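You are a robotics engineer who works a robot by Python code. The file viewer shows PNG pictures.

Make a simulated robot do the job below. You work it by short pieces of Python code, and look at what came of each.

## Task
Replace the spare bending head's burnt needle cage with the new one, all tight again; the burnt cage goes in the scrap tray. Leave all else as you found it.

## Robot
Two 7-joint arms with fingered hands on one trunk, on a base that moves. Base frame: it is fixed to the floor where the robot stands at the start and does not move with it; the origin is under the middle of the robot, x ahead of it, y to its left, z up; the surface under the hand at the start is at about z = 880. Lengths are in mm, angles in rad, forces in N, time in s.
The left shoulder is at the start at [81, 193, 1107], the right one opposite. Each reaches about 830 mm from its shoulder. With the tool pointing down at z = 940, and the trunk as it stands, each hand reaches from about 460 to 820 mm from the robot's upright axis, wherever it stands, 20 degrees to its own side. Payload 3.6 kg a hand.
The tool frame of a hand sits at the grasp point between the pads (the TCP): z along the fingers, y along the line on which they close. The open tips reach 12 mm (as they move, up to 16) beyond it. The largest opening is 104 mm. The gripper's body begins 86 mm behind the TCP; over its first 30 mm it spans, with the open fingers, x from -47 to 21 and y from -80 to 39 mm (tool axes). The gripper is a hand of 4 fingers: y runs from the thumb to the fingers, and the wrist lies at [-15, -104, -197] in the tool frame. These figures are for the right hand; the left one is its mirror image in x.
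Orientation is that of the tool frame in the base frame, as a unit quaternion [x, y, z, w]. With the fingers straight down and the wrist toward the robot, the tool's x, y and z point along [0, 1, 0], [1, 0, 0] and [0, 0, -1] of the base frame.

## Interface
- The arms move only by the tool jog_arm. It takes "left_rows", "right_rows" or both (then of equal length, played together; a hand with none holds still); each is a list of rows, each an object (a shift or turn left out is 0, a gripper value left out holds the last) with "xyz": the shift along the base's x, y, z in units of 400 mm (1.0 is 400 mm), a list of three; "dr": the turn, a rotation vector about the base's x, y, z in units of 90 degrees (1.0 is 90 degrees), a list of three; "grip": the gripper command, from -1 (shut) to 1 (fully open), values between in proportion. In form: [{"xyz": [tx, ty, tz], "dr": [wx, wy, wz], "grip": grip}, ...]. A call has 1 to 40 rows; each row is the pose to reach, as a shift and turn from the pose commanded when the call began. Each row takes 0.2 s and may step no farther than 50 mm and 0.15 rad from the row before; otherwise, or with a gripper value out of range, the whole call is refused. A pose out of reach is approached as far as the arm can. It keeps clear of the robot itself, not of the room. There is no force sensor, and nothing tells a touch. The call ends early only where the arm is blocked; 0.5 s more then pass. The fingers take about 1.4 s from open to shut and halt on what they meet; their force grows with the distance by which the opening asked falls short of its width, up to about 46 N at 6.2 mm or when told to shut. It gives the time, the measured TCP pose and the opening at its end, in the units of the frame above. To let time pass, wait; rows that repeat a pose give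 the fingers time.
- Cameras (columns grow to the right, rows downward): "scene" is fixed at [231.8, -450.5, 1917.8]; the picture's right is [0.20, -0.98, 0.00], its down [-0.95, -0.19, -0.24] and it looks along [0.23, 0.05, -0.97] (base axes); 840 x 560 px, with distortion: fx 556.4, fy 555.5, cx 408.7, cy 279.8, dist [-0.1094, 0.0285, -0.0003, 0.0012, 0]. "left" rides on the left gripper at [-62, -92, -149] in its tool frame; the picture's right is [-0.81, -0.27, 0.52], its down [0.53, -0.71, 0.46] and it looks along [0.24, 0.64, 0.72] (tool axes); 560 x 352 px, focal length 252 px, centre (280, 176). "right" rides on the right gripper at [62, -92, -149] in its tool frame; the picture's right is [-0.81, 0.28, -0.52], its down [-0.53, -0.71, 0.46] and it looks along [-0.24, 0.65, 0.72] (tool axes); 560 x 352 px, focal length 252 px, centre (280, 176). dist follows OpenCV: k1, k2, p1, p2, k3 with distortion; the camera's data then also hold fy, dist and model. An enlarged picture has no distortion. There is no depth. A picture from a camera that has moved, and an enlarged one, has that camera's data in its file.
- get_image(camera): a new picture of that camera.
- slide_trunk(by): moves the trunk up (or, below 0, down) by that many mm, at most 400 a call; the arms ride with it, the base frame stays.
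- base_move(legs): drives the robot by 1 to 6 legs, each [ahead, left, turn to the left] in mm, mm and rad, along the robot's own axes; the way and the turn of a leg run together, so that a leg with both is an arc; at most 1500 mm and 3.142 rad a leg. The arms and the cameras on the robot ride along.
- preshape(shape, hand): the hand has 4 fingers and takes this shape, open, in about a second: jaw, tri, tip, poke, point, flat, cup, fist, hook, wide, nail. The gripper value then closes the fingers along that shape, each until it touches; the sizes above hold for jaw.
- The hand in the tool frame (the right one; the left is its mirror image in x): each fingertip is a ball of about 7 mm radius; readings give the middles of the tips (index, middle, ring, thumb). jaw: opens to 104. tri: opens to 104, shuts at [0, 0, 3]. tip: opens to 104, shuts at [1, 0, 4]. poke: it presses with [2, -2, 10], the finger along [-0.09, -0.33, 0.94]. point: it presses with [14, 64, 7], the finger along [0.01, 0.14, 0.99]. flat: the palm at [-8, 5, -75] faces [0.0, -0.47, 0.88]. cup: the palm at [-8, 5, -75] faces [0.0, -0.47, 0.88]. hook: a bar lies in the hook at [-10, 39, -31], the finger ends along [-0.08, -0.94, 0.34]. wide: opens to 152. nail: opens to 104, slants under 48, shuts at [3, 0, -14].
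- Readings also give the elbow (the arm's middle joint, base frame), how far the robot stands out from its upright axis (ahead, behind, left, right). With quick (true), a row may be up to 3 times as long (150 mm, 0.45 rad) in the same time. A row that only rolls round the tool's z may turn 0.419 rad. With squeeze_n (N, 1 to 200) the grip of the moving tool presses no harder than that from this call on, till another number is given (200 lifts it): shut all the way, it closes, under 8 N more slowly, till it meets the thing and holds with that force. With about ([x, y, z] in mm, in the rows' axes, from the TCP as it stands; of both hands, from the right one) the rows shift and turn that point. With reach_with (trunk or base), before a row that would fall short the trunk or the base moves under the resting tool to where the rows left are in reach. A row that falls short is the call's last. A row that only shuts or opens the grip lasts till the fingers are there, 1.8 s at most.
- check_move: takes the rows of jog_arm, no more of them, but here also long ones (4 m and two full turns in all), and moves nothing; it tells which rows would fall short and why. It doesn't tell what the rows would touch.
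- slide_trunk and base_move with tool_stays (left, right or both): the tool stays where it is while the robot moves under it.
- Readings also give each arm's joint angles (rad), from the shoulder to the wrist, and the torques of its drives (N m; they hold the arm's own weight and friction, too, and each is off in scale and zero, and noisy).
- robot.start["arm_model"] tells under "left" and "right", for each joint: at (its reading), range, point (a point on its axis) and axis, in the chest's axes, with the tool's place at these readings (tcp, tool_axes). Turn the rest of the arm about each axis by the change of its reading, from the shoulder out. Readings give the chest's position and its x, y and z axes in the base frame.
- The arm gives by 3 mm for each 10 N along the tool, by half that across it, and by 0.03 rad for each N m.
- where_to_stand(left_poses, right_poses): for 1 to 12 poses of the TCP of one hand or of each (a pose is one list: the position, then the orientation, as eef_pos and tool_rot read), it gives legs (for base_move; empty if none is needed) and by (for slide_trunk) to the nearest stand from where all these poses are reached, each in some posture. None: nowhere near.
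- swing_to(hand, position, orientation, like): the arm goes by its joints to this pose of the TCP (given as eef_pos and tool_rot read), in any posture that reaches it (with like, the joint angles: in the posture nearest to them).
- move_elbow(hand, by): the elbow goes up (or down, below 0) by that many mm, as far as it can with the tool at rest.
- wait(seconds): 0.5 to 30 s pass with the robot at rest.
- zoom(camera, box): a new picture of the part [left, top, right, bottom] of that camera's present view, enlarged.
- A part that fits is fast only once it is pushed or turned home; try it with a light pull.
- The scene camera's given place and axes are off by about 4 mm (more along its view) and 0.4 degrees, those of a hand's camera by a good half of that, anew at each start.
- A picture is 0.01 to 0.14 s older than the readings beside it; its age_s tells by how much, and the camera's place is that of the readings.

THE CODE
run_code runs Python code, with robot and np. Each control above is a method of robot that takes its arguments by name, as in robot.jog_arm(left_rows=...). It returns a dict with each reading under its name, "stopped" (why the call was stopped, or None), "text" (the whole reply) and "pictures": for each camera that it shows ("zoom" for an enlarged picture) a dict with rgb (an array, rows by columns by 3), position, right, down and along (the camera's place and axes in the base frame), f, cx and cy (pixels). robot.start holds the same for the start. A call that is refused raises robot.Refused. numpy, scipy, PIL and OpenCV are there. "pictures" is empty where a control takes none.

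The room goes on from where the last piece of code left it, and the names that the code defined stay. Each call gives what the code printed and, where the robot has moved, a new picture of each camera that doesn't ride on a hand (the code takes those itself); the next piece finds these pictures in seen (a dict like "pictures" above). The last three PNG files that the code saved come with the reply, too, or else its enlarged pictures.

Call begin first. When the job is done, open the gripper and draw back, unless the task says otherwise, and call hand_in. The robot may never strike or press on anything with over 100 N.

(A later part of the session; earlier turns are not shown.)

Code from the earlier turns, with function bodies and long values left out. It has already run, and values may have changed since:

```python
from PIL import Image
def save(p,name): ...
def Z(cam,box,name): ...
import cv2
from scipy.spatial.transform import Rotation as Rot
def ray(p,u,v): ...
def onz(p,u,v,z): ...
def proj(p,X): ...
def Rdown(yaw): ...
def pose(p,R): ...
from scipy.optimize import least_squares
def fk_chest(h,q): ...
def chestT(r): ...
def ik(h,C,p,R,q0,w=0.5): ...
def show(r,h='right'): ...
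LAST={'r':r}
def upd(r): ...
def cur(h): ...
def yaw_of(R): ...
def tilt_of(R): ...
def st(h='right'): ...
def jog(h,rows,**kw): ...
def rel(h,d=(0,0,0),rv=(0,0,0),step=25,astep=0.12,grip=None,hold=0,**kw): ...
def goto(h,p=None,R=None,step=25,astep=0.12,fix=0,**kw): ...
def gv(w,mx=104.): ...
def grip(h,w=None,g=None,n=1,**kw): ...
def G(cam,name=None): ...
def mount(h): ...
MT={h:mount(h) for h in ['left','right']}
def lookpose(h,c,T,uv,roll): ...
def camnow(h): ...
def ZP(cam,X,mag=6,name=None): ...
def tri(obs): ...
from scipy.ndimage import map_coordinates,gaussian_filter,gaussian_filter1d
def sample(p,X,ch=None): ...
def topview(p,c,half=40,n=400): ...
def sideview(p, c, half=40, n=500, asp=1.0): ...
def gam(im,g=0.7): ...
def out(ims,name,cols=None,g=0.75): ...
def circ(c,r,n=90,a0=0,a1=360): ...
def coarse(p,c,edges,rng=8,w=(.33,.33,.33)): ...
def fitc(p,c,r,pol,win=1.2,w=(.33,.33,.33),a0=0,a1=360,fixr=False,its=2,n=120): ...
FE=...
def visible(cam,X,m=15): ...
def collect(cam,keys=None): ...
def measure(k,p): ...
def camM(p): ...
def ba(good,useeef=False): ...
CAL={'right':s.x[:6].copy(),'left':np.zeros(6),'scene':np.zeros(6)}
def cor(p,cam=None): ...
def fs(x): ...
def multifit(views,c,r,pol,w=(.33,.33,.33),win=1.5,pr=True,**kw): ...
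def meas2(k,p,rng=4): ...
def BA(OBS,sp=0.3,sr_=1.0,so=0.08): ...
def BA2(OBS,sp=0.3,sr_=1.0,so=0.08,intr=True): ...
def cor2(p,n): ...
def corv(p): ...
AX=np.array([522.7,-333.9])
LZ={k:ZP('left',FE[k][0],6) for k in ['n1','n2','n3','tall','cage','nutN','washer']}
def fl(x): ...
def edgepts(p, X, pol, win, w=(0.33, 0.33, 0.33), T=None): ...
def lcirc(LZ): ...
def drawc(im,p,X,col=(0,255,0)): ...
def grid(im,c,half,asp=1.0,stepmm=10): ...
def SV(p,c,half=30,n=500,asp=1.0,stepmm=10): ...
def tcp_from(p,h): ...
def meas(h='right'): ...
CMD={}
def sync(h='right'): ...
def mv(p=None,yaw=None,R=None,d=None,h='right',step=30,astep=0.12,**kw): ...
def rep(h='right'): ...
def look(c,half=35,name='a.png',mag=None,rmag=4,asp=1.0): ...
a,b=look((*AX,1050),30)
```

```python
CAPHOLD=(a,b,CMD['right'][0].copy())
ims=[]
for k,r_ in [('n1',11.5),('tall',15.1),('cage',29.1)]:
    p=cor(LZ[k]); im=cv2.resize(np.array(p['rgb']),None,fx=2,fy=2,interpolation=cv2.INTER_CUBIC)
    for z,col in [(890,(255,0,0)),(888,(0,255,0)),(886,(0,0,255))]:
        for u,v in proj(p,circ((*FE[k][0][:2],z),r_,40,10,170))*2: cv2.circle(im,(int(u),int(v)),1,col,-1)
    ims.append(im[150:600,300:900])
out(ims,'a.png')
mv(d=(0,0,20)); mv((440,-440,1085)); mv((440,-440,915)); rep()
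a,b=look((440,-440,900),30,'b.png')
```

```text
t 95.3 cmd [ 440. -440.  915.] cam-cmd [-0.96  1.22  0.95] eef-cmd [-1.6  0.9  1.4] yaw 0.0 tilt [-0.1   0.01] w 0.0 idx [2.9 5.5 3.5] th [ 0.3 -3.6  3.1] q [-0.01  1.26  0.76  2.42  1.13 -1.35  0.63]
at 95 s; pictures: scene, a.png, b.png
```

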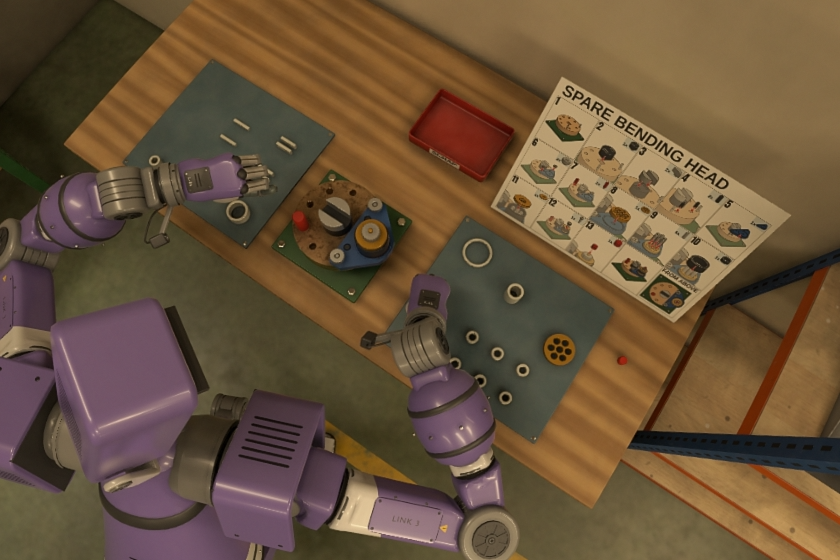

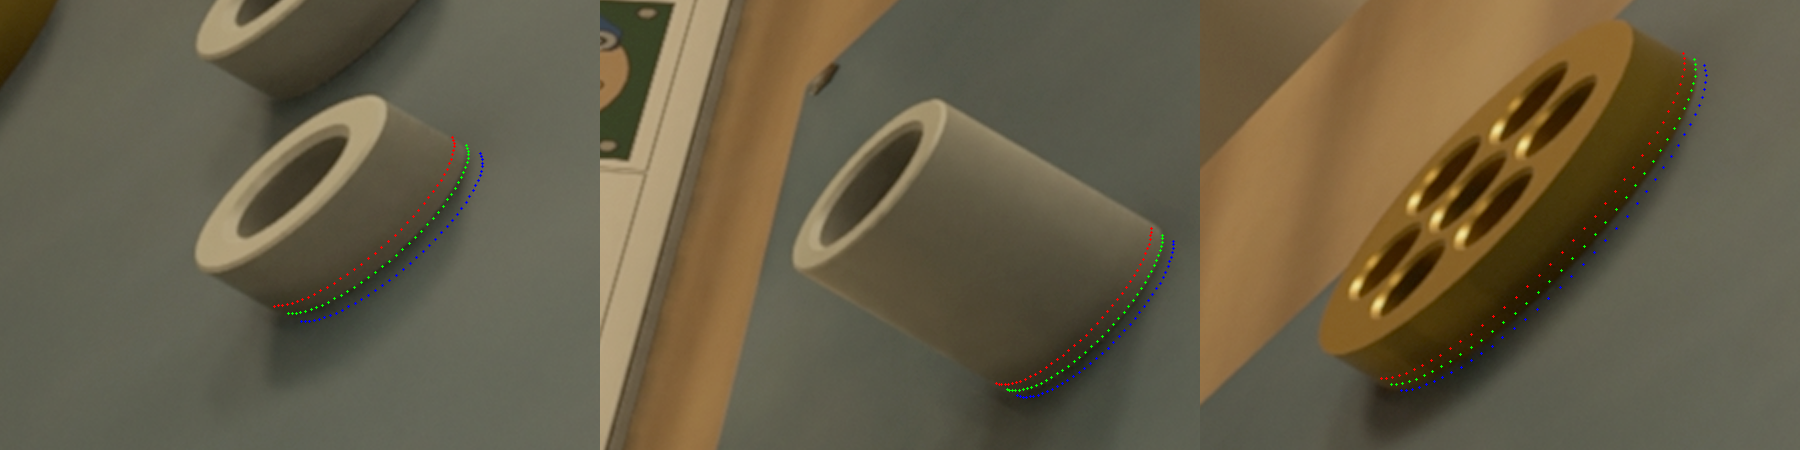

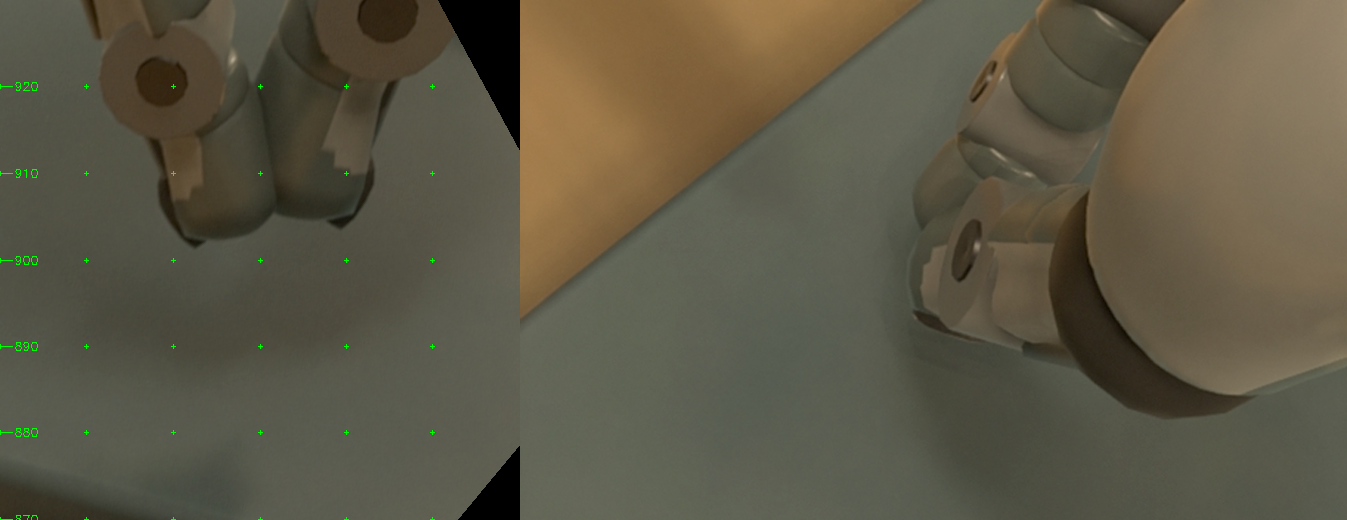

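```python
grip('right',30); mv(d=(0,0,100))
p=cor(Z('scene',[590,335,660,385],'a.png'),'scene')
p2=Z('scene',[440,220,700,460],'b.png')
im=np.asarray(p['rgb']).astype(float); m=(im[...,0]>1.0*0+2.6*im[...,1])&(im[...,0]>70); v,u=np.nonzero(m); print(onz(p,u.mean(),v.mean(),893))
a,b,_=CAPHOLD
out([cv2.resize(np.array(b['rgb']),None,fx=2,fy=2)],'c.png')
```

```text
[ 411.68 -828.16  893.  ]
at 98 s; pictures: scene, a.png, b.png, c.png
```

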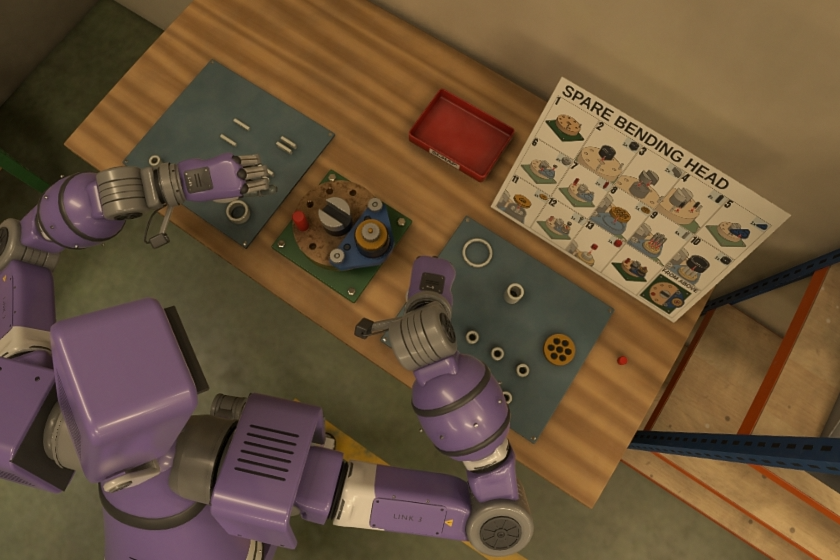

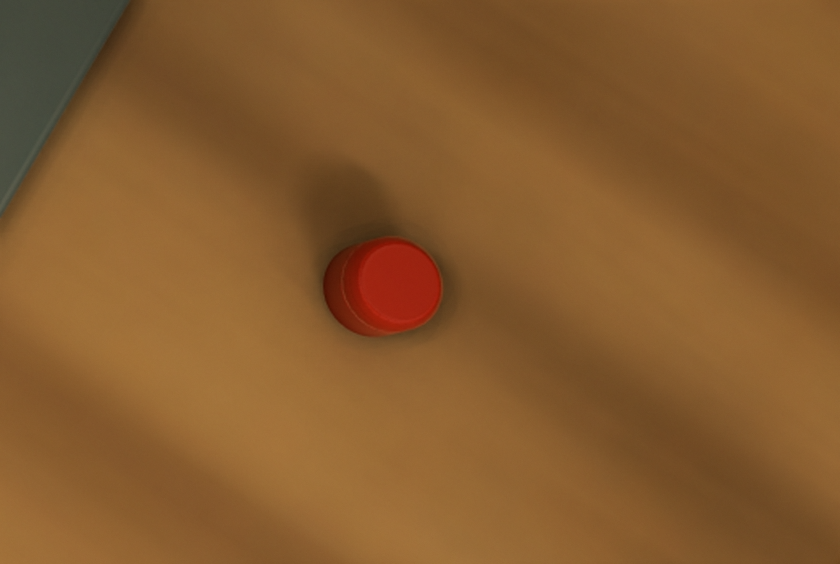

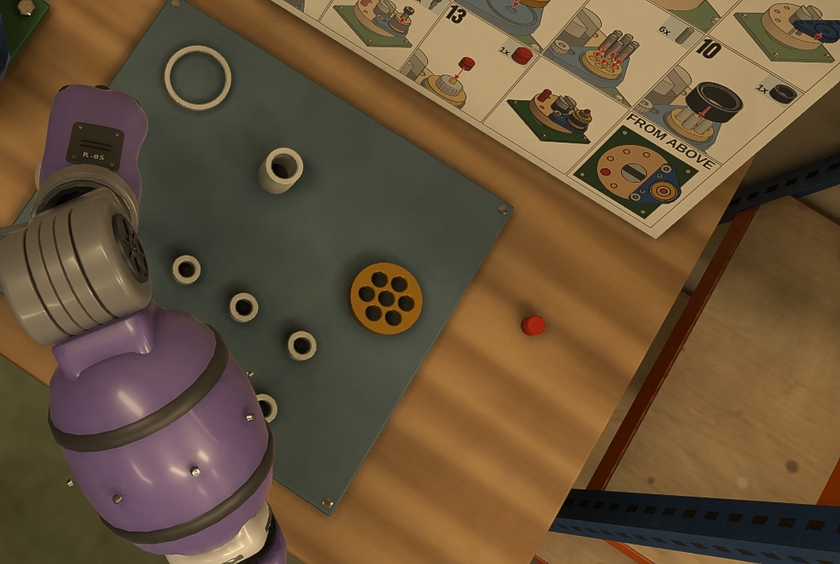

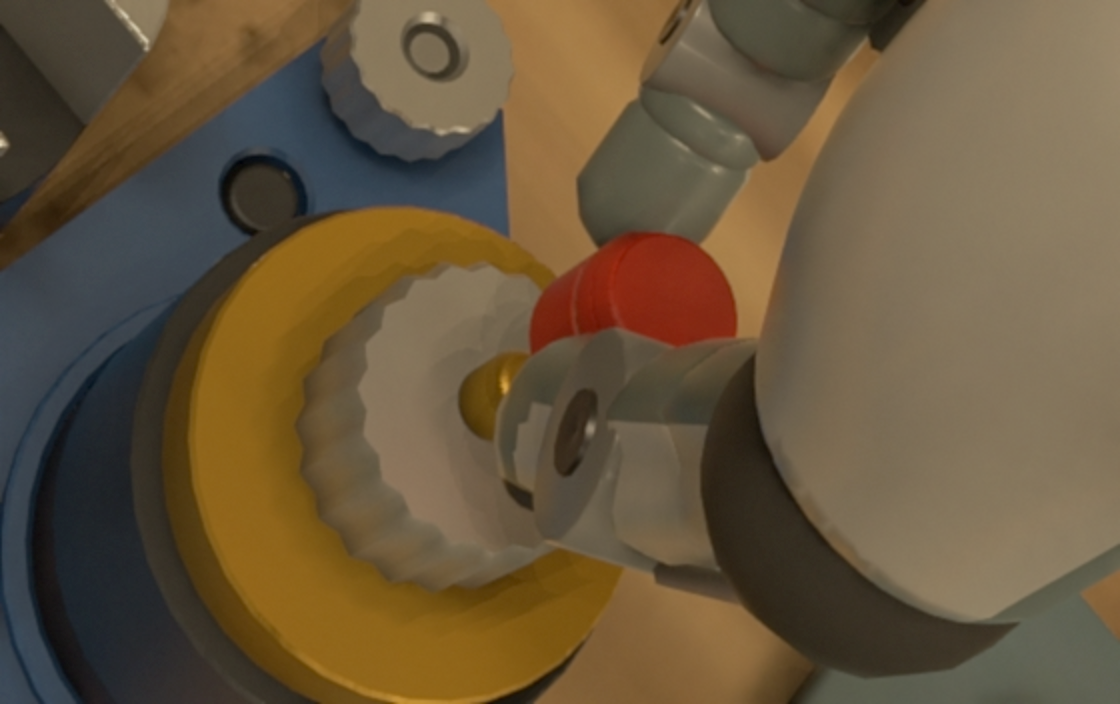

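```python
a,b,c0=CAPHOLD
def ball(im,p,X,r,col,s=1):
    u,v=proj(p,X)[0]; d=(X-p['position']); d/=np.linalg.norm(d); e1=np.cross(d,[0,0,1.]); e1/=np.linalg.norm(e1); e2=np.cross(d,e1)
    t=np.linspace(0,2*np.pi,40); 
    for uu,vv in proj(p,X+r*(np.cos(t)[:,None]*e1+np.sin(t)[:,None]*e2))*s: cv2.circle(im,(int(uu),int(vv)),1,col,-1)
def dots(im,p,X,col=(0,255,0),s=1):
    for uu,vv in proj(p,X)*s:
        if abs(uu)<1e4 and abs(vv)<1e4: cv2.circle(im,(int(uu),int(vv)),1,col,-1)
P,R=tcp_from(b,'right'); print(P)
ims=[]
for p in [cor(a),cor(b)]:
    im=cv2.resize(np.array(p['rgb']),None,fx=2,fy=2,interpolation=cv2.INTER_CUBIC)
    ball(im,p,P+R.apply([1.3,11.7,3.1]),7,(0,255,0),2); ball(im,p,P+R.apply([-0.6,-11.7,1.6]),7,(0,255,255),2)
    for z in [1067.3,1054.5]: dots(im,p,circ((*AX,z),7.7,40),(255,255,0),2)
    dots(im,p,circ((*AX,1034.8),15.8,60),(255,0,255),2)
    ims.append(im)
out(ims,'a.png',1)
```

```text
[ 522.59 -332.25 1066.34]
at 98 s; pictures: a.png
```

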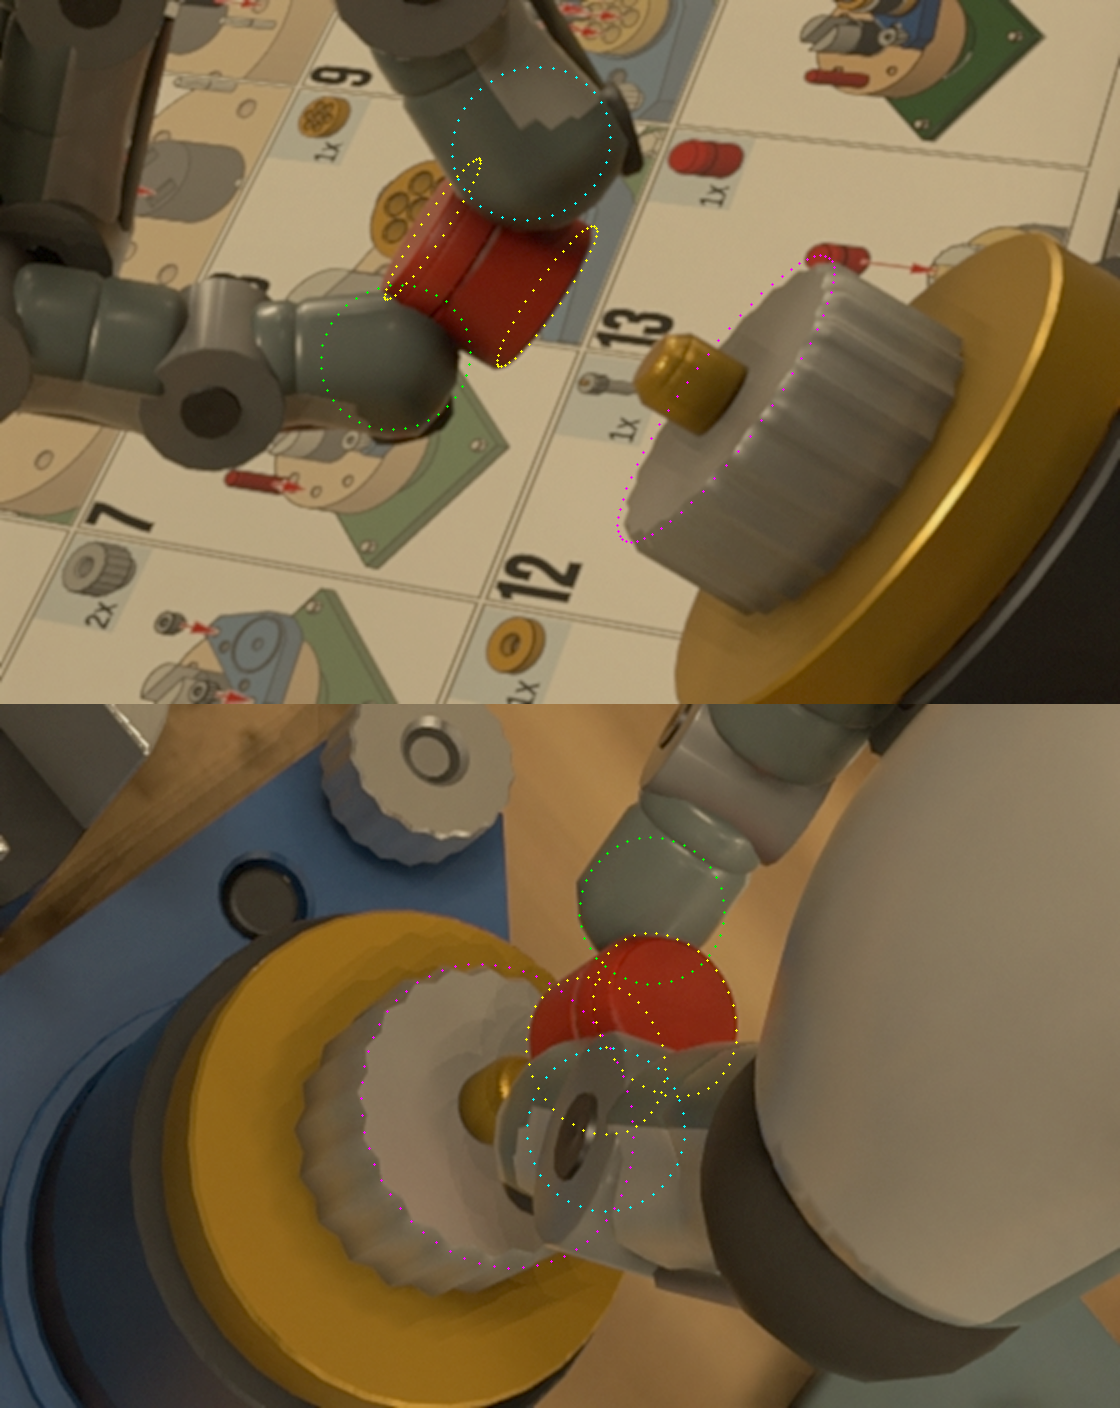

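```python
mv((460,-420,1090)); r=upd(robot.preshape(shape='tri',hand='right')); print(r['right_width'],r['right_fingertips'])
mv((*AX,1090)); mv((*AX,1070))
ims=[]
for w in [60,45,32,20,12]:
    r=grip('right',w,squeeze_n=200); r=upd(robot.wait(seconds=0.5)); print(w,r['right_width'],r['right_fingertips'])
    if w in (32,12):
        a=cor(ZP('left',(*AX,1075),4.5)); b=cor(ZP('right',(*AX,1068),4)); P,R=tcp_from(b,'right')
        for p in (a,b):
            im=cv2.resize(np.array(p['rgb']),None,fx=1.5,fy=1.5,interpolation=cv2.INTER_CUBIC)
            for i in (0,1,3): ball(im,p,P+R.apply(r['right_fingertips'][i]),7,(0,255,0),1.5)
            ims.append(im)
out(ims,'a.png',2); rep()
```

```text
95.2 [[7.5, 55.4, 3.7], [-9.2, 55.1, 4.3], [-25.4, -6.5, -54.6], [0.1, -59.5, 1.7]]
60 60.4 [[8.1, 37.1, 4.2], [-9.7, 36.4, 3.9], [-25.4, -6.5, -54.6], [-0.2, -37.6, 3.4]]
45 45.7 [[7.3, 29.8, 3.8], [-8.5, 29.9, 3.8], [-24.1, -6.6, -55.8], [-0.2, -31.0, 3.0]]
32 30.2 [[9.2, 22.4, 4.6], [-8.4, 22.3, 3.9], [-24.1, -6.6, -55.8], [-1.4, -24.1, 3.3]]
20 19.4 [[8.4, 17.6, 3.8], [-9.0, 17.4, 4.4], [-24.5, -6.7, -54.5], [-0.2, -18.4, 3.2]]
12 11.8 [[8.5, 12.9, 4.1], [-9.2, 11.6, 4.0], [-25.1, -6.7, -55.1], [0.0, -14.3, 3.1]]
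t 110.1 cmd [ 522.7 -333.9 1070. ] cam-cmd [-1.4   2.74  1.25] eef-cmd [-1.3  1.8  2.4] yaw 0.0 tilt [-0.02  0.04] w 11.8 idx [ 8.5 12.9  4.1] th [  0.  -14.3   3.1] q [ 0.01  2.06  0.95  2.13  1.57 -1.24  0.99]
at 110 s; pictures: scene, a.png
```

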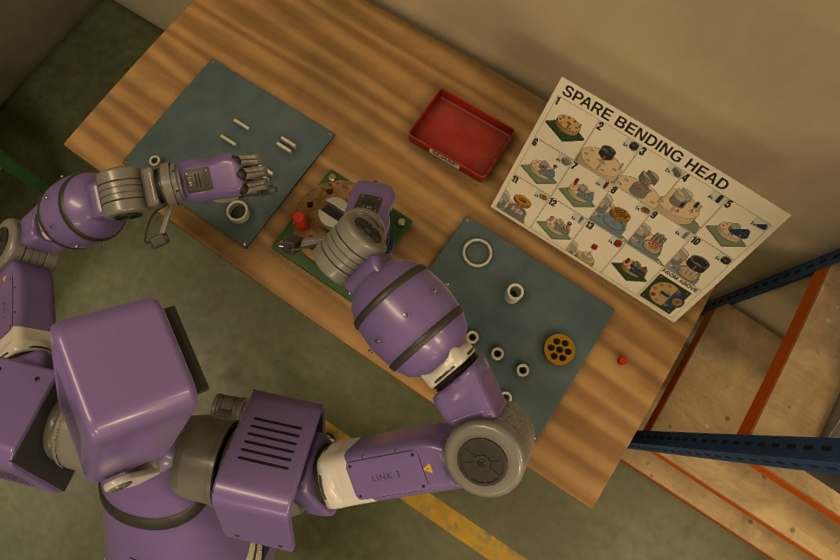

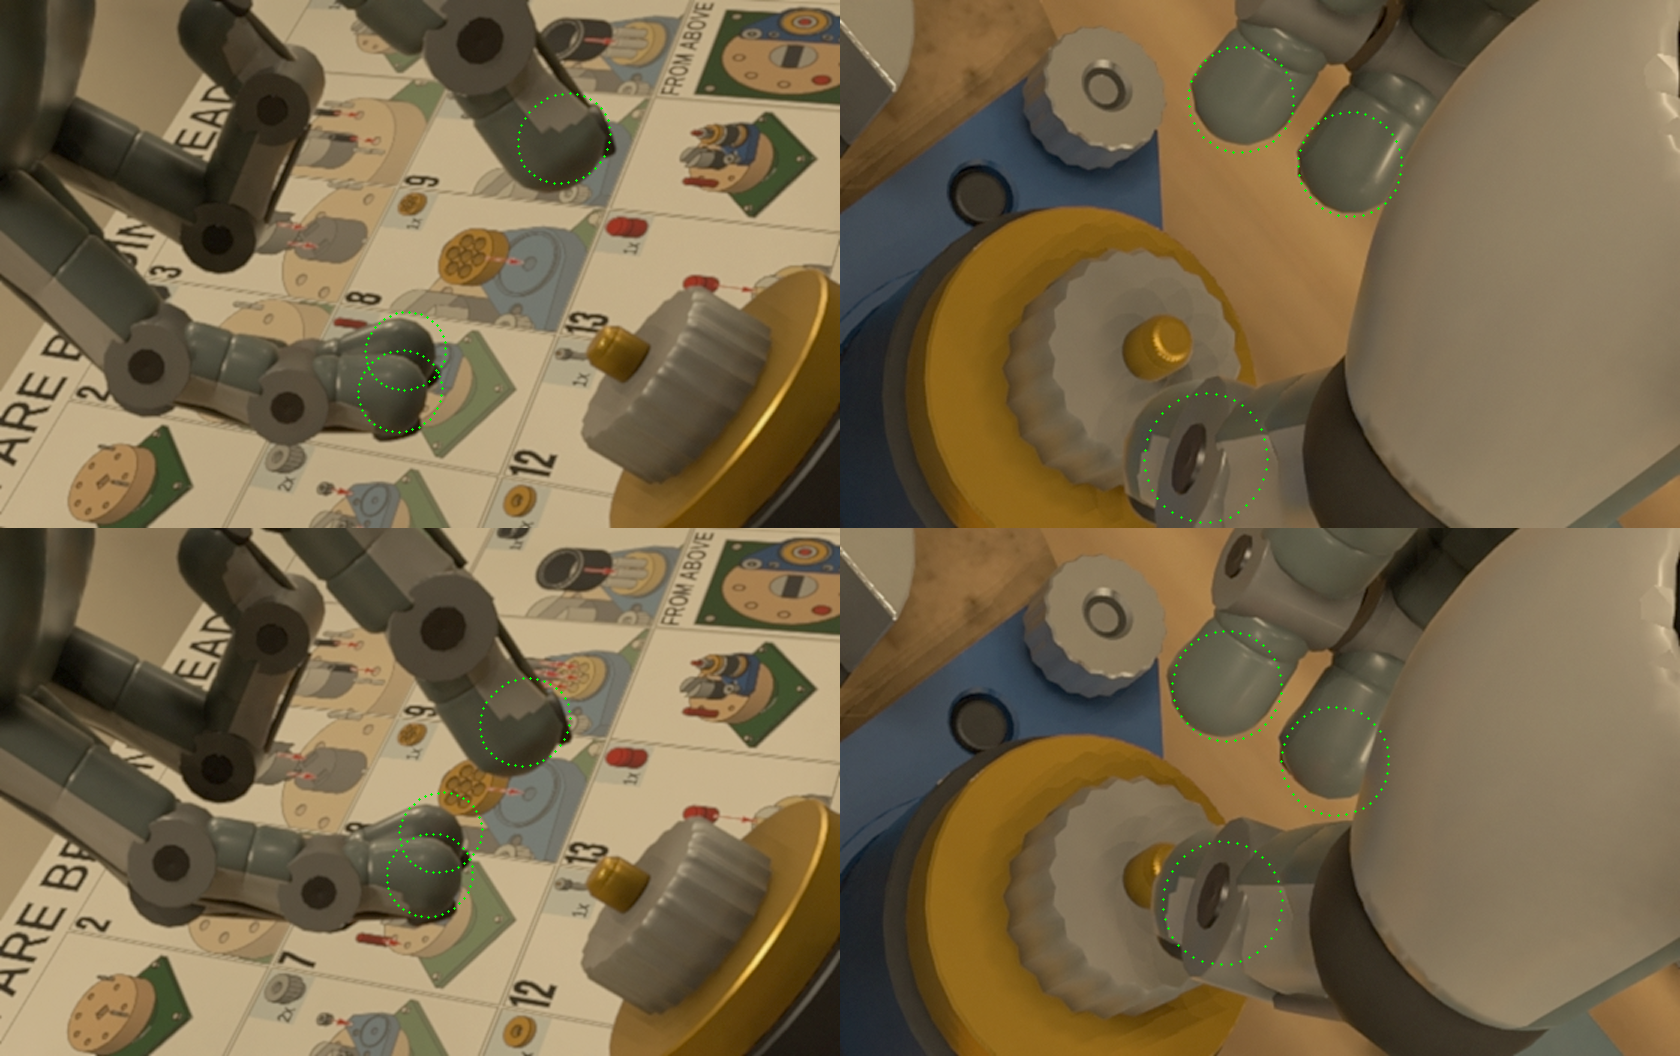

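```python
LOCK=['nutF','nutN','dowF','dowN','n1','n2','n3','n4','n5','n6','tall','ring']
NOISE={'n':np.zeros(6)}
def vis2(X):
    c=camnow('right')
    if (np.array(X)-c['position'])@c['along']<50: return False
    u,v=proj(c,X)[0]
    if not(12<u<548 and 12<v<340): return False
    return u<245 or v<105 or (u<330-(v-105)*0.75 and v<215) or (v>295 and u<420)
def loc(keys_=None,pr=False,maxn=5):
    c=camnow('right'); ks=[k for k in (keys_ or LOCK) if vis2(FE[k][0]) and np.linalg.norm(FE[k][0]-c['position'])<380]
    ks=sorted(ks,key=lambda k:np.linalg.norm(FE[k][0]-c['position']))[:maxn]; ob=[]; p=None
    for k in ks:
        d=np.linalg.norm(c['position']-FE[k][0]); p=ZP('right',FE[k][0],min(6,352/251.7*d/(2*FE[k][1]+20)*0.8)); q=cor(p)
        try: f=meas2(k,q,3)
        except Exception: f=None
        if f is not None and f[2]>0.6: ob.append((k,p,proj(q,f[0])[0],d))
    if p is None: p=ZP('right',cur('right')[0],2)
    def fn(n): return np.r_[np.concatenate([(proj(cor2(p,n),FE[k][0])[0]-uv)/p['f']*d/0.07 for k,p,uv,d in ob]) if ob else [],n[:3]/0.45,n[3:]/1.0]
    s=least_squares(fn,np.zeros(6),loss='soft_l1',f_scale=3); n=s.x; NOISE['n']=n
    q=cor2(p,n); x=CAL['right']; M=camM(q)@Rot.from_rotvec(x[3:]*1e-3).as_matrix().T; pos=q['position']-M@x[:3]
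    Rm=M@MT['right'][1].T; P=pos-Rm@MT['right'][0]; R=Rot.from_matrix(Rm); NOISE['ks']=[o[0] for o in ob]; NOISE['res']=np.abs(s.fun[:-6]).max()*0.07 if ob else 0
    if pr: print('loc',P,'-cmd',P-CMD['right'][0],'yaw %.2f'%yaw_of(R),tilt_of(R),NOISE['ks'],'res %.2f'%NOISE['res'],'| raw cam',tcp_from(p,'right')[0]-P,'eef',cur('right')[0]-P)
    return P,R
grip('right',50)
loc(pr=True)
for d in [(1,0,0),(1,0,0),(0,-1,0),(0,-1,0),(-1,0,0),(0,0,-2),(-1,1,0),(0,0,10),(0,0,-10),(0,0.5,0),(0,0.5,0)]:
    mv(d=d); print(d,end=' '); loc(pr=True)
upd(robot.wait(seconds=2)); loc(pr=True)
out(np.zeros((10,10,3),np.uint8),'a.png')
```

```text
loc [ 522.32 -331.59 1071.75] -cmd [-0.38  2.31  1.75] yaw 0.04 [ 0.04 -0.01] ['nutN', 'dowN', 'dowF', 'nutF'] res 0.11 | raw cam [-1.02  0.43 -0.5 ] eef [-0.92 -0.51  0.65]
(1, 0, 0) loc [ 522.5  -332.51 1072.  ] -cmd [-1.2   1.39  2.  ] yaw 0.04 [-0.05  0.05] ['nutN', 'dowN', 'dowF', 'nutF'] res 0.11 | raw cam [0.12 0.85 0.61] eef [-0.   -1.09  0.1 ]
(1, 0, 0) loc [ 524.75 -332.28 1071.11] -cmd [0.05 1.62 1.11] yaw 0.03 [-0.08 -0.  ] ['nutN', 'dowN', 'dowF', 'nutF'] res 0.09 | raw cam [-1.06 -0.5  -0.38] eef [-0.15 -1.62  0.19]
(0, -1, 0) loc [ 524.99 -333.4  1071.1 ] -cmd [0.29 1.5  1.1 ] yaw 0.02 [-0.1   0.02] ['nutN', 'dowN', 'dowF', 'nutF'] res 0.11 | raw cam [-0.59 -0.06  0.31] eef [ 0.81 -0.7   0.4 ]
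(0, -1, 0) loc [ 524.14 -334.88 1070.93] -cmd [-0.56  1.02  0.93] yaw 0.07 [-0.02  0.01] ['nutN', 'dowN', 'dowF', 'nutF'] res 0.11 | raw cam [ 0.06 -0.86  0.54] eef [-0.44 -0.52 -0.43]
(-1, 0, 0) loc [ 523.21 -334.89 1070.99] -cmd [-0.49  1.01  0.99] yaw 0.07 [-0.1  -0.08] ['nutN', 'dowN', 'dowF', 'nutF'] res 0.08 | raw cam [-0.32 -0.94  0.19] eef [0.79 0.49 0.11]
(0, 0, -2) loc [ 522.99 -334.91 1068.99] -cmd [-0.71  0.99  0.99] yaw 0.03 [-0.04 -0.05] ['nutN', 'dowN', 'dowF', 'nutF'] res 0.09 | raw cam [-0.92  0.5   0.35] eef [-1.09  0.21 -0.19]
(-1, 1, 0) loc [ 522.11 -335.1  1068.94] -cmd [-0.59 -0.2   0.94] yaw 0.03 [-0.12 -0.02] ['nutN', 'dowN', 'dowF', 'nutF'] res 0.09 | raw cam [0.5  0.08 0.49] eef [ 0.29 -0.2  -0.04]
(0, 0, 10) loc [ 521.81 -333.88 1079.41] -cmd [-0.89  1.02  1.41] yaw 0.04 [-0.08 -0.02] ['nutN', 'dowN', 'dowF', 'nutF'] res 0.11 | raw cam [ 0.12 -0.12 -0.1 ] eef [-0.31 -0.12 -1.21]
(0, 0, -10) loc [ 522.61 -334.01 1068.81] -cmd [-0.09  0.89  0.81] yaw 0.03 [-0.06 -0.09] ['nutN', 'dowN', 'dowF', 'nutF'] res 0.09 | raw cam [-0.62 -0.1  -0.15] eef [-1.01  0.21  0.19]
(0, 0.5, 0) loc [ 522.4  -334.05 1068.66] -cmd [-0.3   0.35  0.66] yaw 0.03 [-0.06 -0.08] ['nutN', 'dowN', 'dowF', 'nutF'] res 0.10 | raw cam [-0.38 -0.03  0.01] eef [-0.9   0.15  0.34]
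(0, 0.5, 0) loc [ 523.   -333.18 1068.62] -cmd [0.3  0.72 0.62] yaw -0.01 [-0.02 -0.06] ['nutN', 'dowN', 'dowF', 'nutF'] res 0.13 | raw cam [ 0.38 -0.19 -0.81] eef [-0.9  -0.42 -1.02]
loc [ 522.72 -333.51 1068.59] -cmd [0.02 0.39 0.59] yaw -0.01 [-0.03 -0.09] ['nutN', 'dowN', 'dowF', 'nutF'] res 0.12 | raw cam [ 0.46  0.03 -0.78] eef [-0.82 -0.29 -1.09]
at 119 s; pictures: scene, a.png
```

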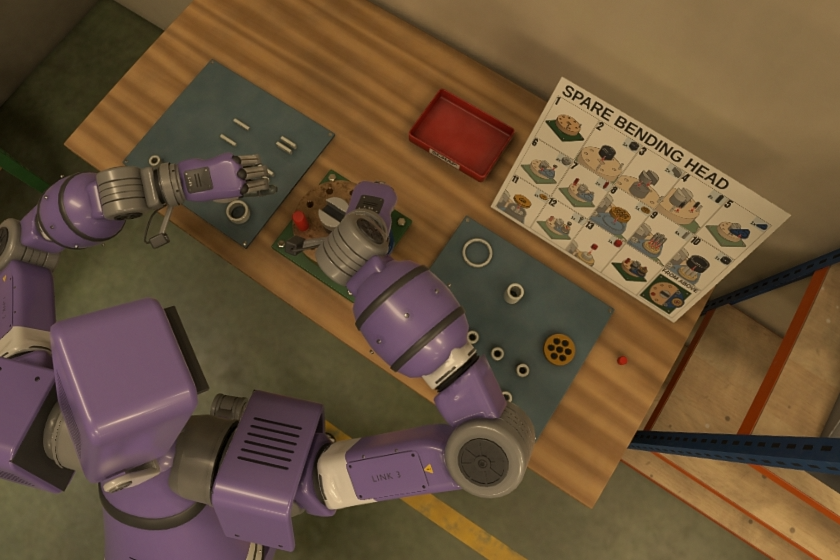

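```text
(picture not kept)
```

```python
def servo(p,yaw=None,tol=0.45,n=4,keys_=None,pr=True,step=20,ztol=1.0):
    p=np.array(p,float); mv(p,yaw,step=step)
    for i in range(n+1):
        P,R=loc(keys_); e=P-p
        if (np.linalg.norm(e[:2])<tol and abs(e[2])<ztol) or i==n: break
        CMD['right'][0]=CMD['right'][0]+e*(0.9 if np.linalg.norm(e)>1.2 else 0.7); mv(p)
    if pr: print('servo',p,'err',e,'its',i,'yaw %.1f'%yaw_of(R),tilt_of(R),NOISE['ks'],'res %.2f'%NOISE['res'])
    return P,R
def off(yaw,x,y):  # tool-frame xy offset in base frame
    return Rdown(yaw).apply([x,y,0])
SCO=(0.0,0.8)
r=robot.check_move(right_rows=[{'xyz':[0,0,-36/400],'dr':[0,0,-60/90]},{'xyz':[0,0,-36/400],'dr':[0,0,0]},{'xyz':[0,0,-36/400],'dr':[0,0,90/90]}]); print(r['text'])
grip('right',50)
servo(np.r_[AX,1060]-off(-45,*SCO),-45); 
servo(np.r_[AX,1032.5]-off(-45,*SCO),-45,step=8); rep()
a,b=look((*AX,1030),40,rmag=3)
```

```text
every row is in reach
right fingertips at the last pose, as now bent (base frame): [[513.0, -302.0, 1029.0], [531.0, -302.0, 1029.0], [547.0, -340.0, 1088.0], [522.0, -367.0, 1030.0]]
servo [ 522.13 -333.33 1060.  ] err [-0.43  0.46 -0.55] its 4 yaw -45.1 [-0.13 -0.  ] ['nutN', 'dowN', 'nutF', 'dowF'] res 0.25
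servo [ 522.13 -333.33 1032.5 ] err [ 0.37 -0.16  0.3 ] its 3 yaw -45.0 [-0.06  0.01] ['nutN', 'dowN', 'nutF', 'dowF'] res 0.25
t 125.3 cmd [ 522.13 -333.33 1032.5 ] cam-cmd [ 0.26  1.22 -0.7 ] eef-cmd [ 0.57 -0.67 -0.2 ] yaw -45.0 tilt [-0.06  0.11] w 49.3 idx [ 8.7 32.   4.3] th [  0.6 -32.7   3.4] q [-0.06  2.35  0.87  2.13  1.51 -1.52  1.92]
at 125 s; pictures: scene, a.png
```

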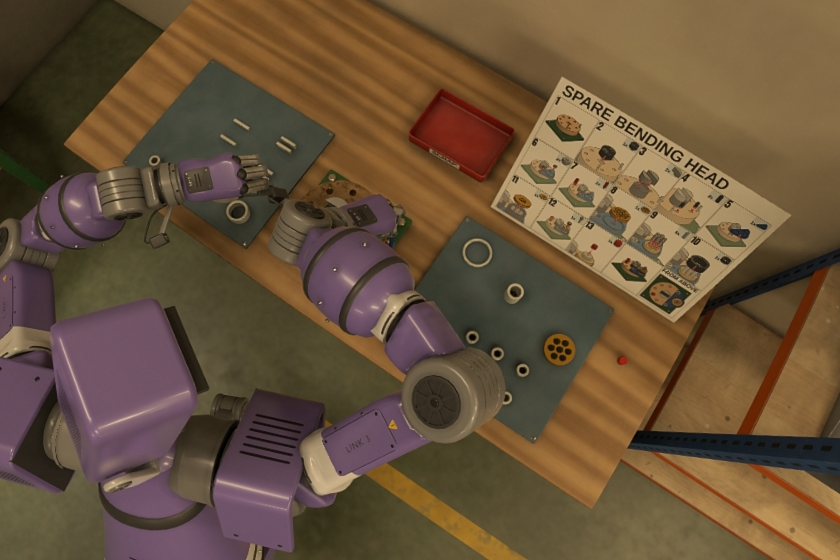

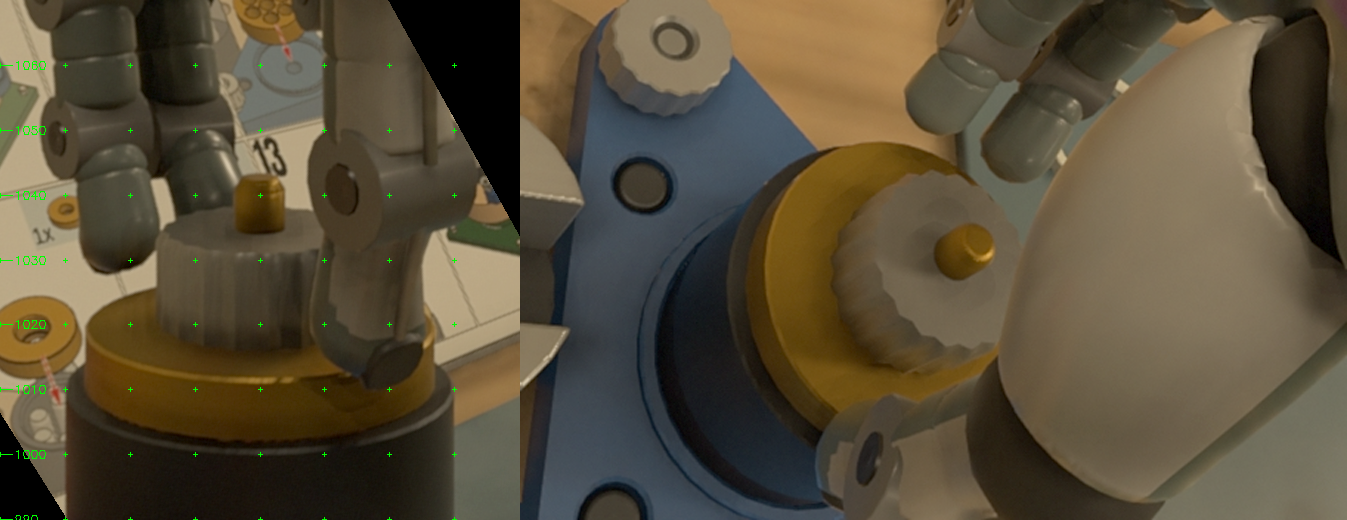

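```python
TIGHT=(a,b)
def turn(y1,z1=None,c=None,o=SCO,dstep=8,**kw):
    p0,R0=CMD['right']; y0=yaw_of(R0); c=(p0+off(y0,*o))[:2] if c is None else c; z1=p0[2] if z1 is None else z1
    n=int(np.ceil(abs(y1-y0)/dstep)); rows=[]
    for i in range(1,n+1):
        y=y0+(y1-y0)*i/n; p=np.r_[c,p0[2]+(z1-p0[2])*i/n]-off(y,*o); R=Rdown(y)
        rows.append({'xyz':list(map(float,(p-p0)/400)),'dr':list(map(float,(R*R0.inv()).as_rotvec()/(np.pi/2)))})
    r=jog('right',rows,**kw); CMD['right']=[p,R]
    if r['stopped']: sync()
    return r
def knurl(ztop=1034.6,N_=None):
    P,R=loc(); y=yaw_of(R); p=cor2(ZP('right',(*AX,ztop),6),NOISE['n'])
    ang=np.radians(y+np.linspace(20,130,221)); 
    s=np.linspace(14.6,15.6,6); X=np.stack([AX[0]+s[None]*np.cos(ang)[:,None],AX[1]+s[None]*np.sin(ang)[:,None],np.full((len(ang),6),ztop)],-1)
    I=np.nanmean(sample(p,X),axis=(1,2)); I=I-gaussian_filter1d(I,20); wn=np.hanning(len(I))
    sp={n:(I*wn*np.exp(-1j*n*ang)).sum() for n in range(14,28)}; nb=N_ or max(sp,key=lambda n:abs(sp[n]))
    return y,nb,(-np.degrees(np.angle(sp[nb]))/nb)%(360/nb),abs(sp[nb]),P,p
k=knurl(); print(k[:5]); ims=[topview(k[5],(*AX,1034.6),25,300)]
grip('right',36); grip('right',g=-1,squeeze_n=40); rep()
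k=knurl(); print(k[:5]); ims.append(topview(k[5],(*AX,1034.6),25,300))
for y in [-40,-35,-30,-25]:
    turn(y,dstep=2.5); k=knurl(N_=20); print(k[:5],LAST['r']['right_fingertips'],LAST['r']['right_joint torques']); ims.append(topview(k[5],(*AX,1034.6),25,300))
out(ims,'b.png',3); a,b=look((*AX,1030),40,rmag=3)
```

```text
(np.float64(-45.02829683068657), 21, np.float64(7.320077283467196), np.float64(130.4919606704448), array([ 522.5 , -333.49, 1032.8 ]))
t 127.7 cmd [ 522.13 -333.33 1032.5 ] cam-cmd [-0.09  1.98  0.43] eef-cmd [ 0.37  1.63 -0.6 ] yaw -45.0 tilt [0.07 0.17] w 17.8 idx [14.1 13.2  3.3] th [ -0.7 -17.3   2. ] q [-0.06  2.35  0.87  2.13  1.51 -1.51  1.92]
(np.float64(-44.90665828190063), 14, np.float64(18.41750521965433), np.float64(178.19104712633396), array([ 522.24, -331.75, 1032.25]))
(np.float64(-40.15990487442802), 20, np.float64(6.102815112842789), np.float64(130.42380323231063), array([ 529.61, -338.94, 1034.43])) [[6.8, 10.2, 3.0], [-9.4, 10.3, 2.2], [-25.0, -4.7, -66.2], [15.0, 10.6, -8.4]] [9.12, 6.92, 6.3, 2.6, 3.63, 0.24, -0.21]
(np.float64(-35.28978755325083), 20, np.float64(5.661936000711826), np.float64(197.9986626371143), array([ 529.98, -339.26, 1033.84])) [[6.8, 9.5, 4.8], [-9.3, 9.0, 2.9], [-25.1, -3.8, -66.0], [15.1, 12.3, -8.5]] [7.48, 6.66, 5.56, 4.15, 4.27, 0.71, -0.14]
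(np.float64(-30.550469480222986), 20, np.float64(6.613329152169477), np.float64(236.19584330958972), array([ 530.  , -339.8 , 1033.86])) [[6.8, 9.5, 4.8], [-9.1, 9.1, 4.1], [-25.1, -3.8, -66.0], [15.1, 12.3, -8.5]] [8.0, 7.67, 5.81, 4.18, 4.04, 0.7, -0.08]
(np.float64(-25.493748968963434), 20, np.float64(5.800166960861136), np.float64(238.47954301207113), array([ 530.14, -340.23, 1033.83])) [[6.8, 9.5, 4.8], [-9.1, 9.1, 4.1], [-25.1, -3.8, -66.0], [15.1, 12.3, -8.5]] [7.87, 7.67, 5.81, 4.28, 4.01, 0.71, -0.04]
at 131 s; pictures: scene, b.png, a.png
```

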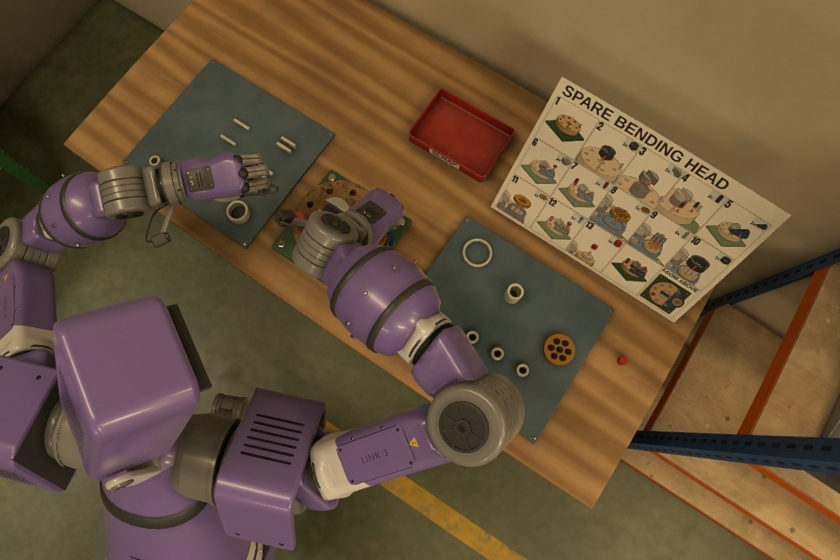

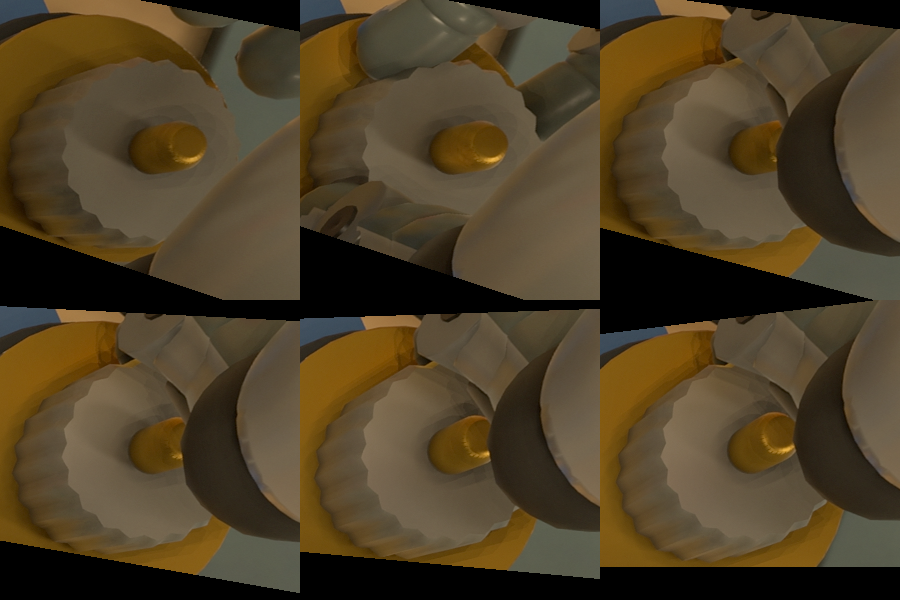

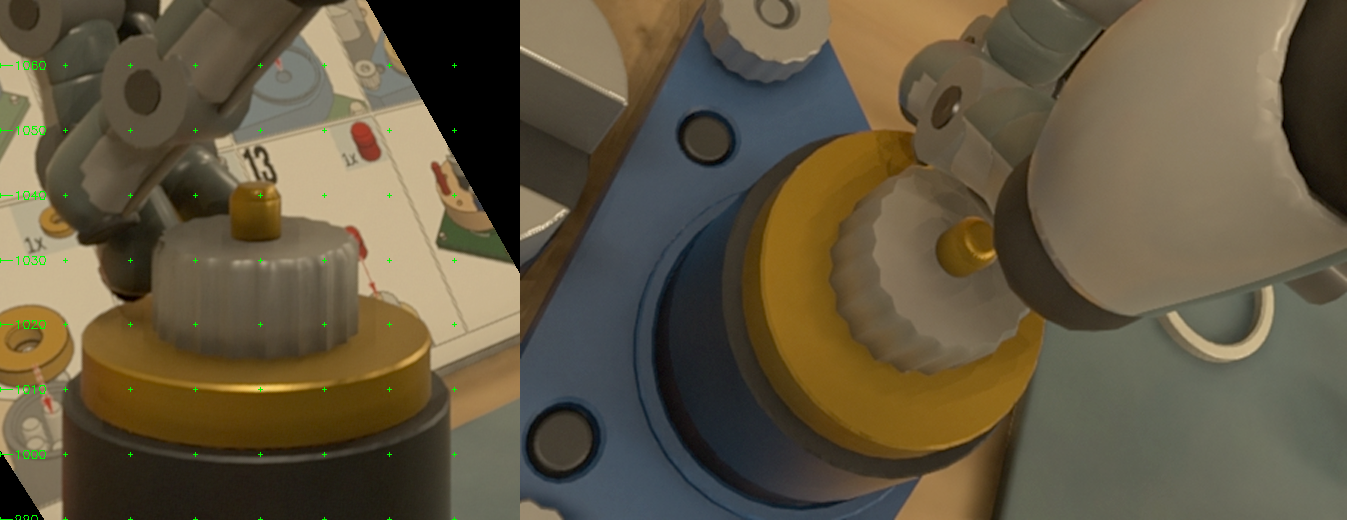

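```python
grip('right',55,squeeze_n=20); rep(); loc(pr=True)
mv(d=(0,0,25),step=8); P,R=loc(pr=True); rep()
a,b=look((*AX,1030),40,rmag=3)
```

```text
t 132.5 cmd [ 521.97 -333.56 1032.5 ] cam-cmd [-0.12 -0.57 -1.11] eef-cmd [ 0.33 -1.14  0.5 ] yaw -25.4 tilt [-0.17  0.04] w 60.2 idx [ 9.1 35.7  5.8] th [ -1.2 -37.9   2.8] q [-0.03  2.2   0.87  2.19  1.43 -1.37  1.57]
loc [ 522.38 -334.94 1032.55] -cmd [ 0.4  -1.38  0.05] yaw -25.27 [-0.15 -0.04] ['nutN', 'dowN', 'dowF', 'nutF'] res 0.20 | raw cam [-0.52  0.81 -1.16] eef [-0.08  0.24  0.45]
loc [ 522.46 -334.38 1056.35] -cmd [ 0.49 -0.82 -1.15] yaw -25.25 [-0.17 -0.06] ['nutN', 'dowN', 'dowF', 'nutF'] res 0.19 | raw cam [ 0.52  0.05 -0.86] eef [-1.16  0.18 -0.65]
t 133.6 cmd [ 521.97 -333.56 1057.5 ] cam-cmd [ 1.   -0.77 -2.01] eef-cmd [-0.67 -0.64 -1.8 ] yaw -25.4 tilt [-0.12  0.  ] w 55.9 idx [ 9.1 35.7  5.8] th [ -0.2 -36.2   3.3] q [ 0.01  2.21  0.89  2.15  1.49 -1.4   1.52]
at 134 s; pictures: scene, a.png
```

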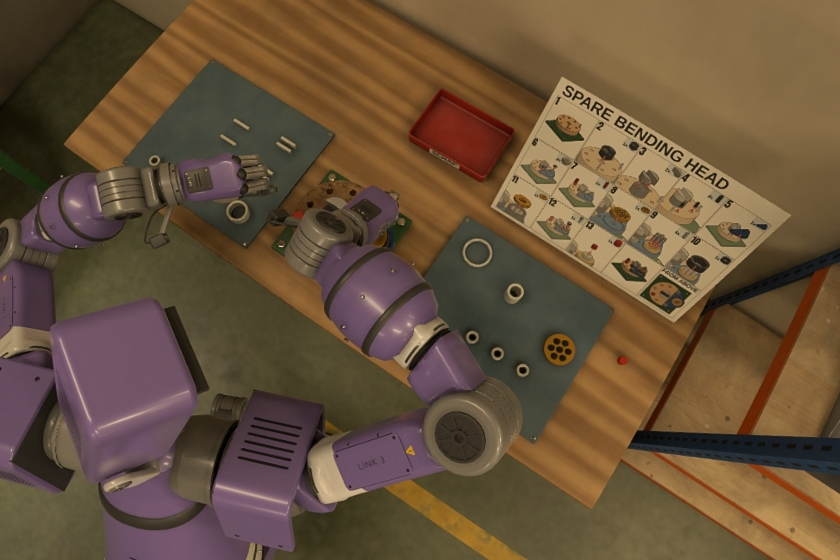

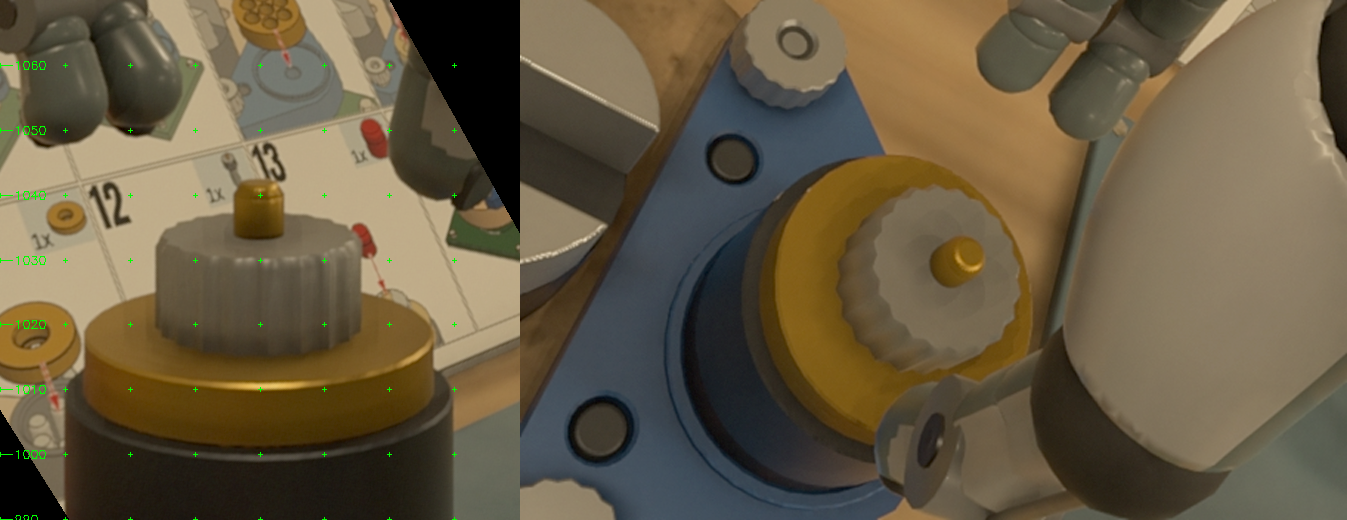

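```python
grip('right',48)
servo(np.r_[AX,1056]-off(18,*SCO),18,tol=0.8); servo(np.r_[AX,1031.5]-off(18,*SCO),18,step=8,tol=0.6)
grip('right',36); ims=[]
def tips(): 
    r=LAST['r']; f=np.array(r['right_fingertips']); return f"w {r['right_width']} i {f[0]} m {f[1]} t {f[3]}"
print(tips()); ims.append(SV(ZP('left',(*AX,1035),4.5),(*AX,1035),40,500,0.7))
for F in [5,10,15,20]:
    grip('right',g=-1,squeeze_n=F); upd(robot.wait(seconds=0.7)); P,R=loc(); print(F,tips(),Rdown(18).inv().apply(P-CMD['right'][0]),yaw_of(R))
    ims.append(SV(ZP('left',(*AX,1035),4.5),(*AX,1035),40,500,0.7))
    if LAST['r']['right_width']<22: break
upd(robot.wait(seconds=2)); print(tips()); ims.append(SV(ZP('left',(*AX,1035),4.5),(*AX,1035),40,500,0.7))
grip('right',44); out(ims,'a.png',3)
```

```text
servo [ 521.94 -334.15 1056.  ] err [ 0.23  0.09 -0.65] its 2 yaw 17.9 [-0.2  -0.31] ['nutN', 'dowN'] res 0.06
servo [ 521.94 -334.15 1031.5 ] err [-0.27  0.06  0.92] its 1 yaw 17.9 [-0.13 -0.27] ['nutN', 'dowN'] res 0.07
w 34.2 i [ 8.3 24.7  3.7] m [-8.2 25.1  3.1] t [  0.4 -25.6   3.4]
5 w 25.0 i [ 9.2 18.8  3.8] m [-8.9 19.2  4. ] t [  0.2 -20.9   2.7] [ 0.28  0.33 -1.1 ] 17.902648474862954
10 w 23.3 i [ 9.2 18.8  3.8] m [-8.9 19.2  4. ] t [  0.2 -20.9   2.7] [ 0.21  0.19 -1.15] 17.884564687023065
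15 w 22.3 i [ 9.4 18.9  4.2] m [-9.6 19.6  3.4] t [ -0.3 -20.4   2.2] [ 0.34 -0.06 -1.19] 17.9483244444625
20 w 23.1 i [ 8.7 17.6  4.8] m [-8.5 19.2  4.3] t [ -0.3 -20.4   2.2] [ 0.38 -0.1  -0.98] 17.953500899189926
w 23.1 i [ 8.7 17.6  4.8] m [-8.5 19.2  4.3] t [ -0.3 -20.4   2.2]
at 150 s; pictures: scene, a.png
```

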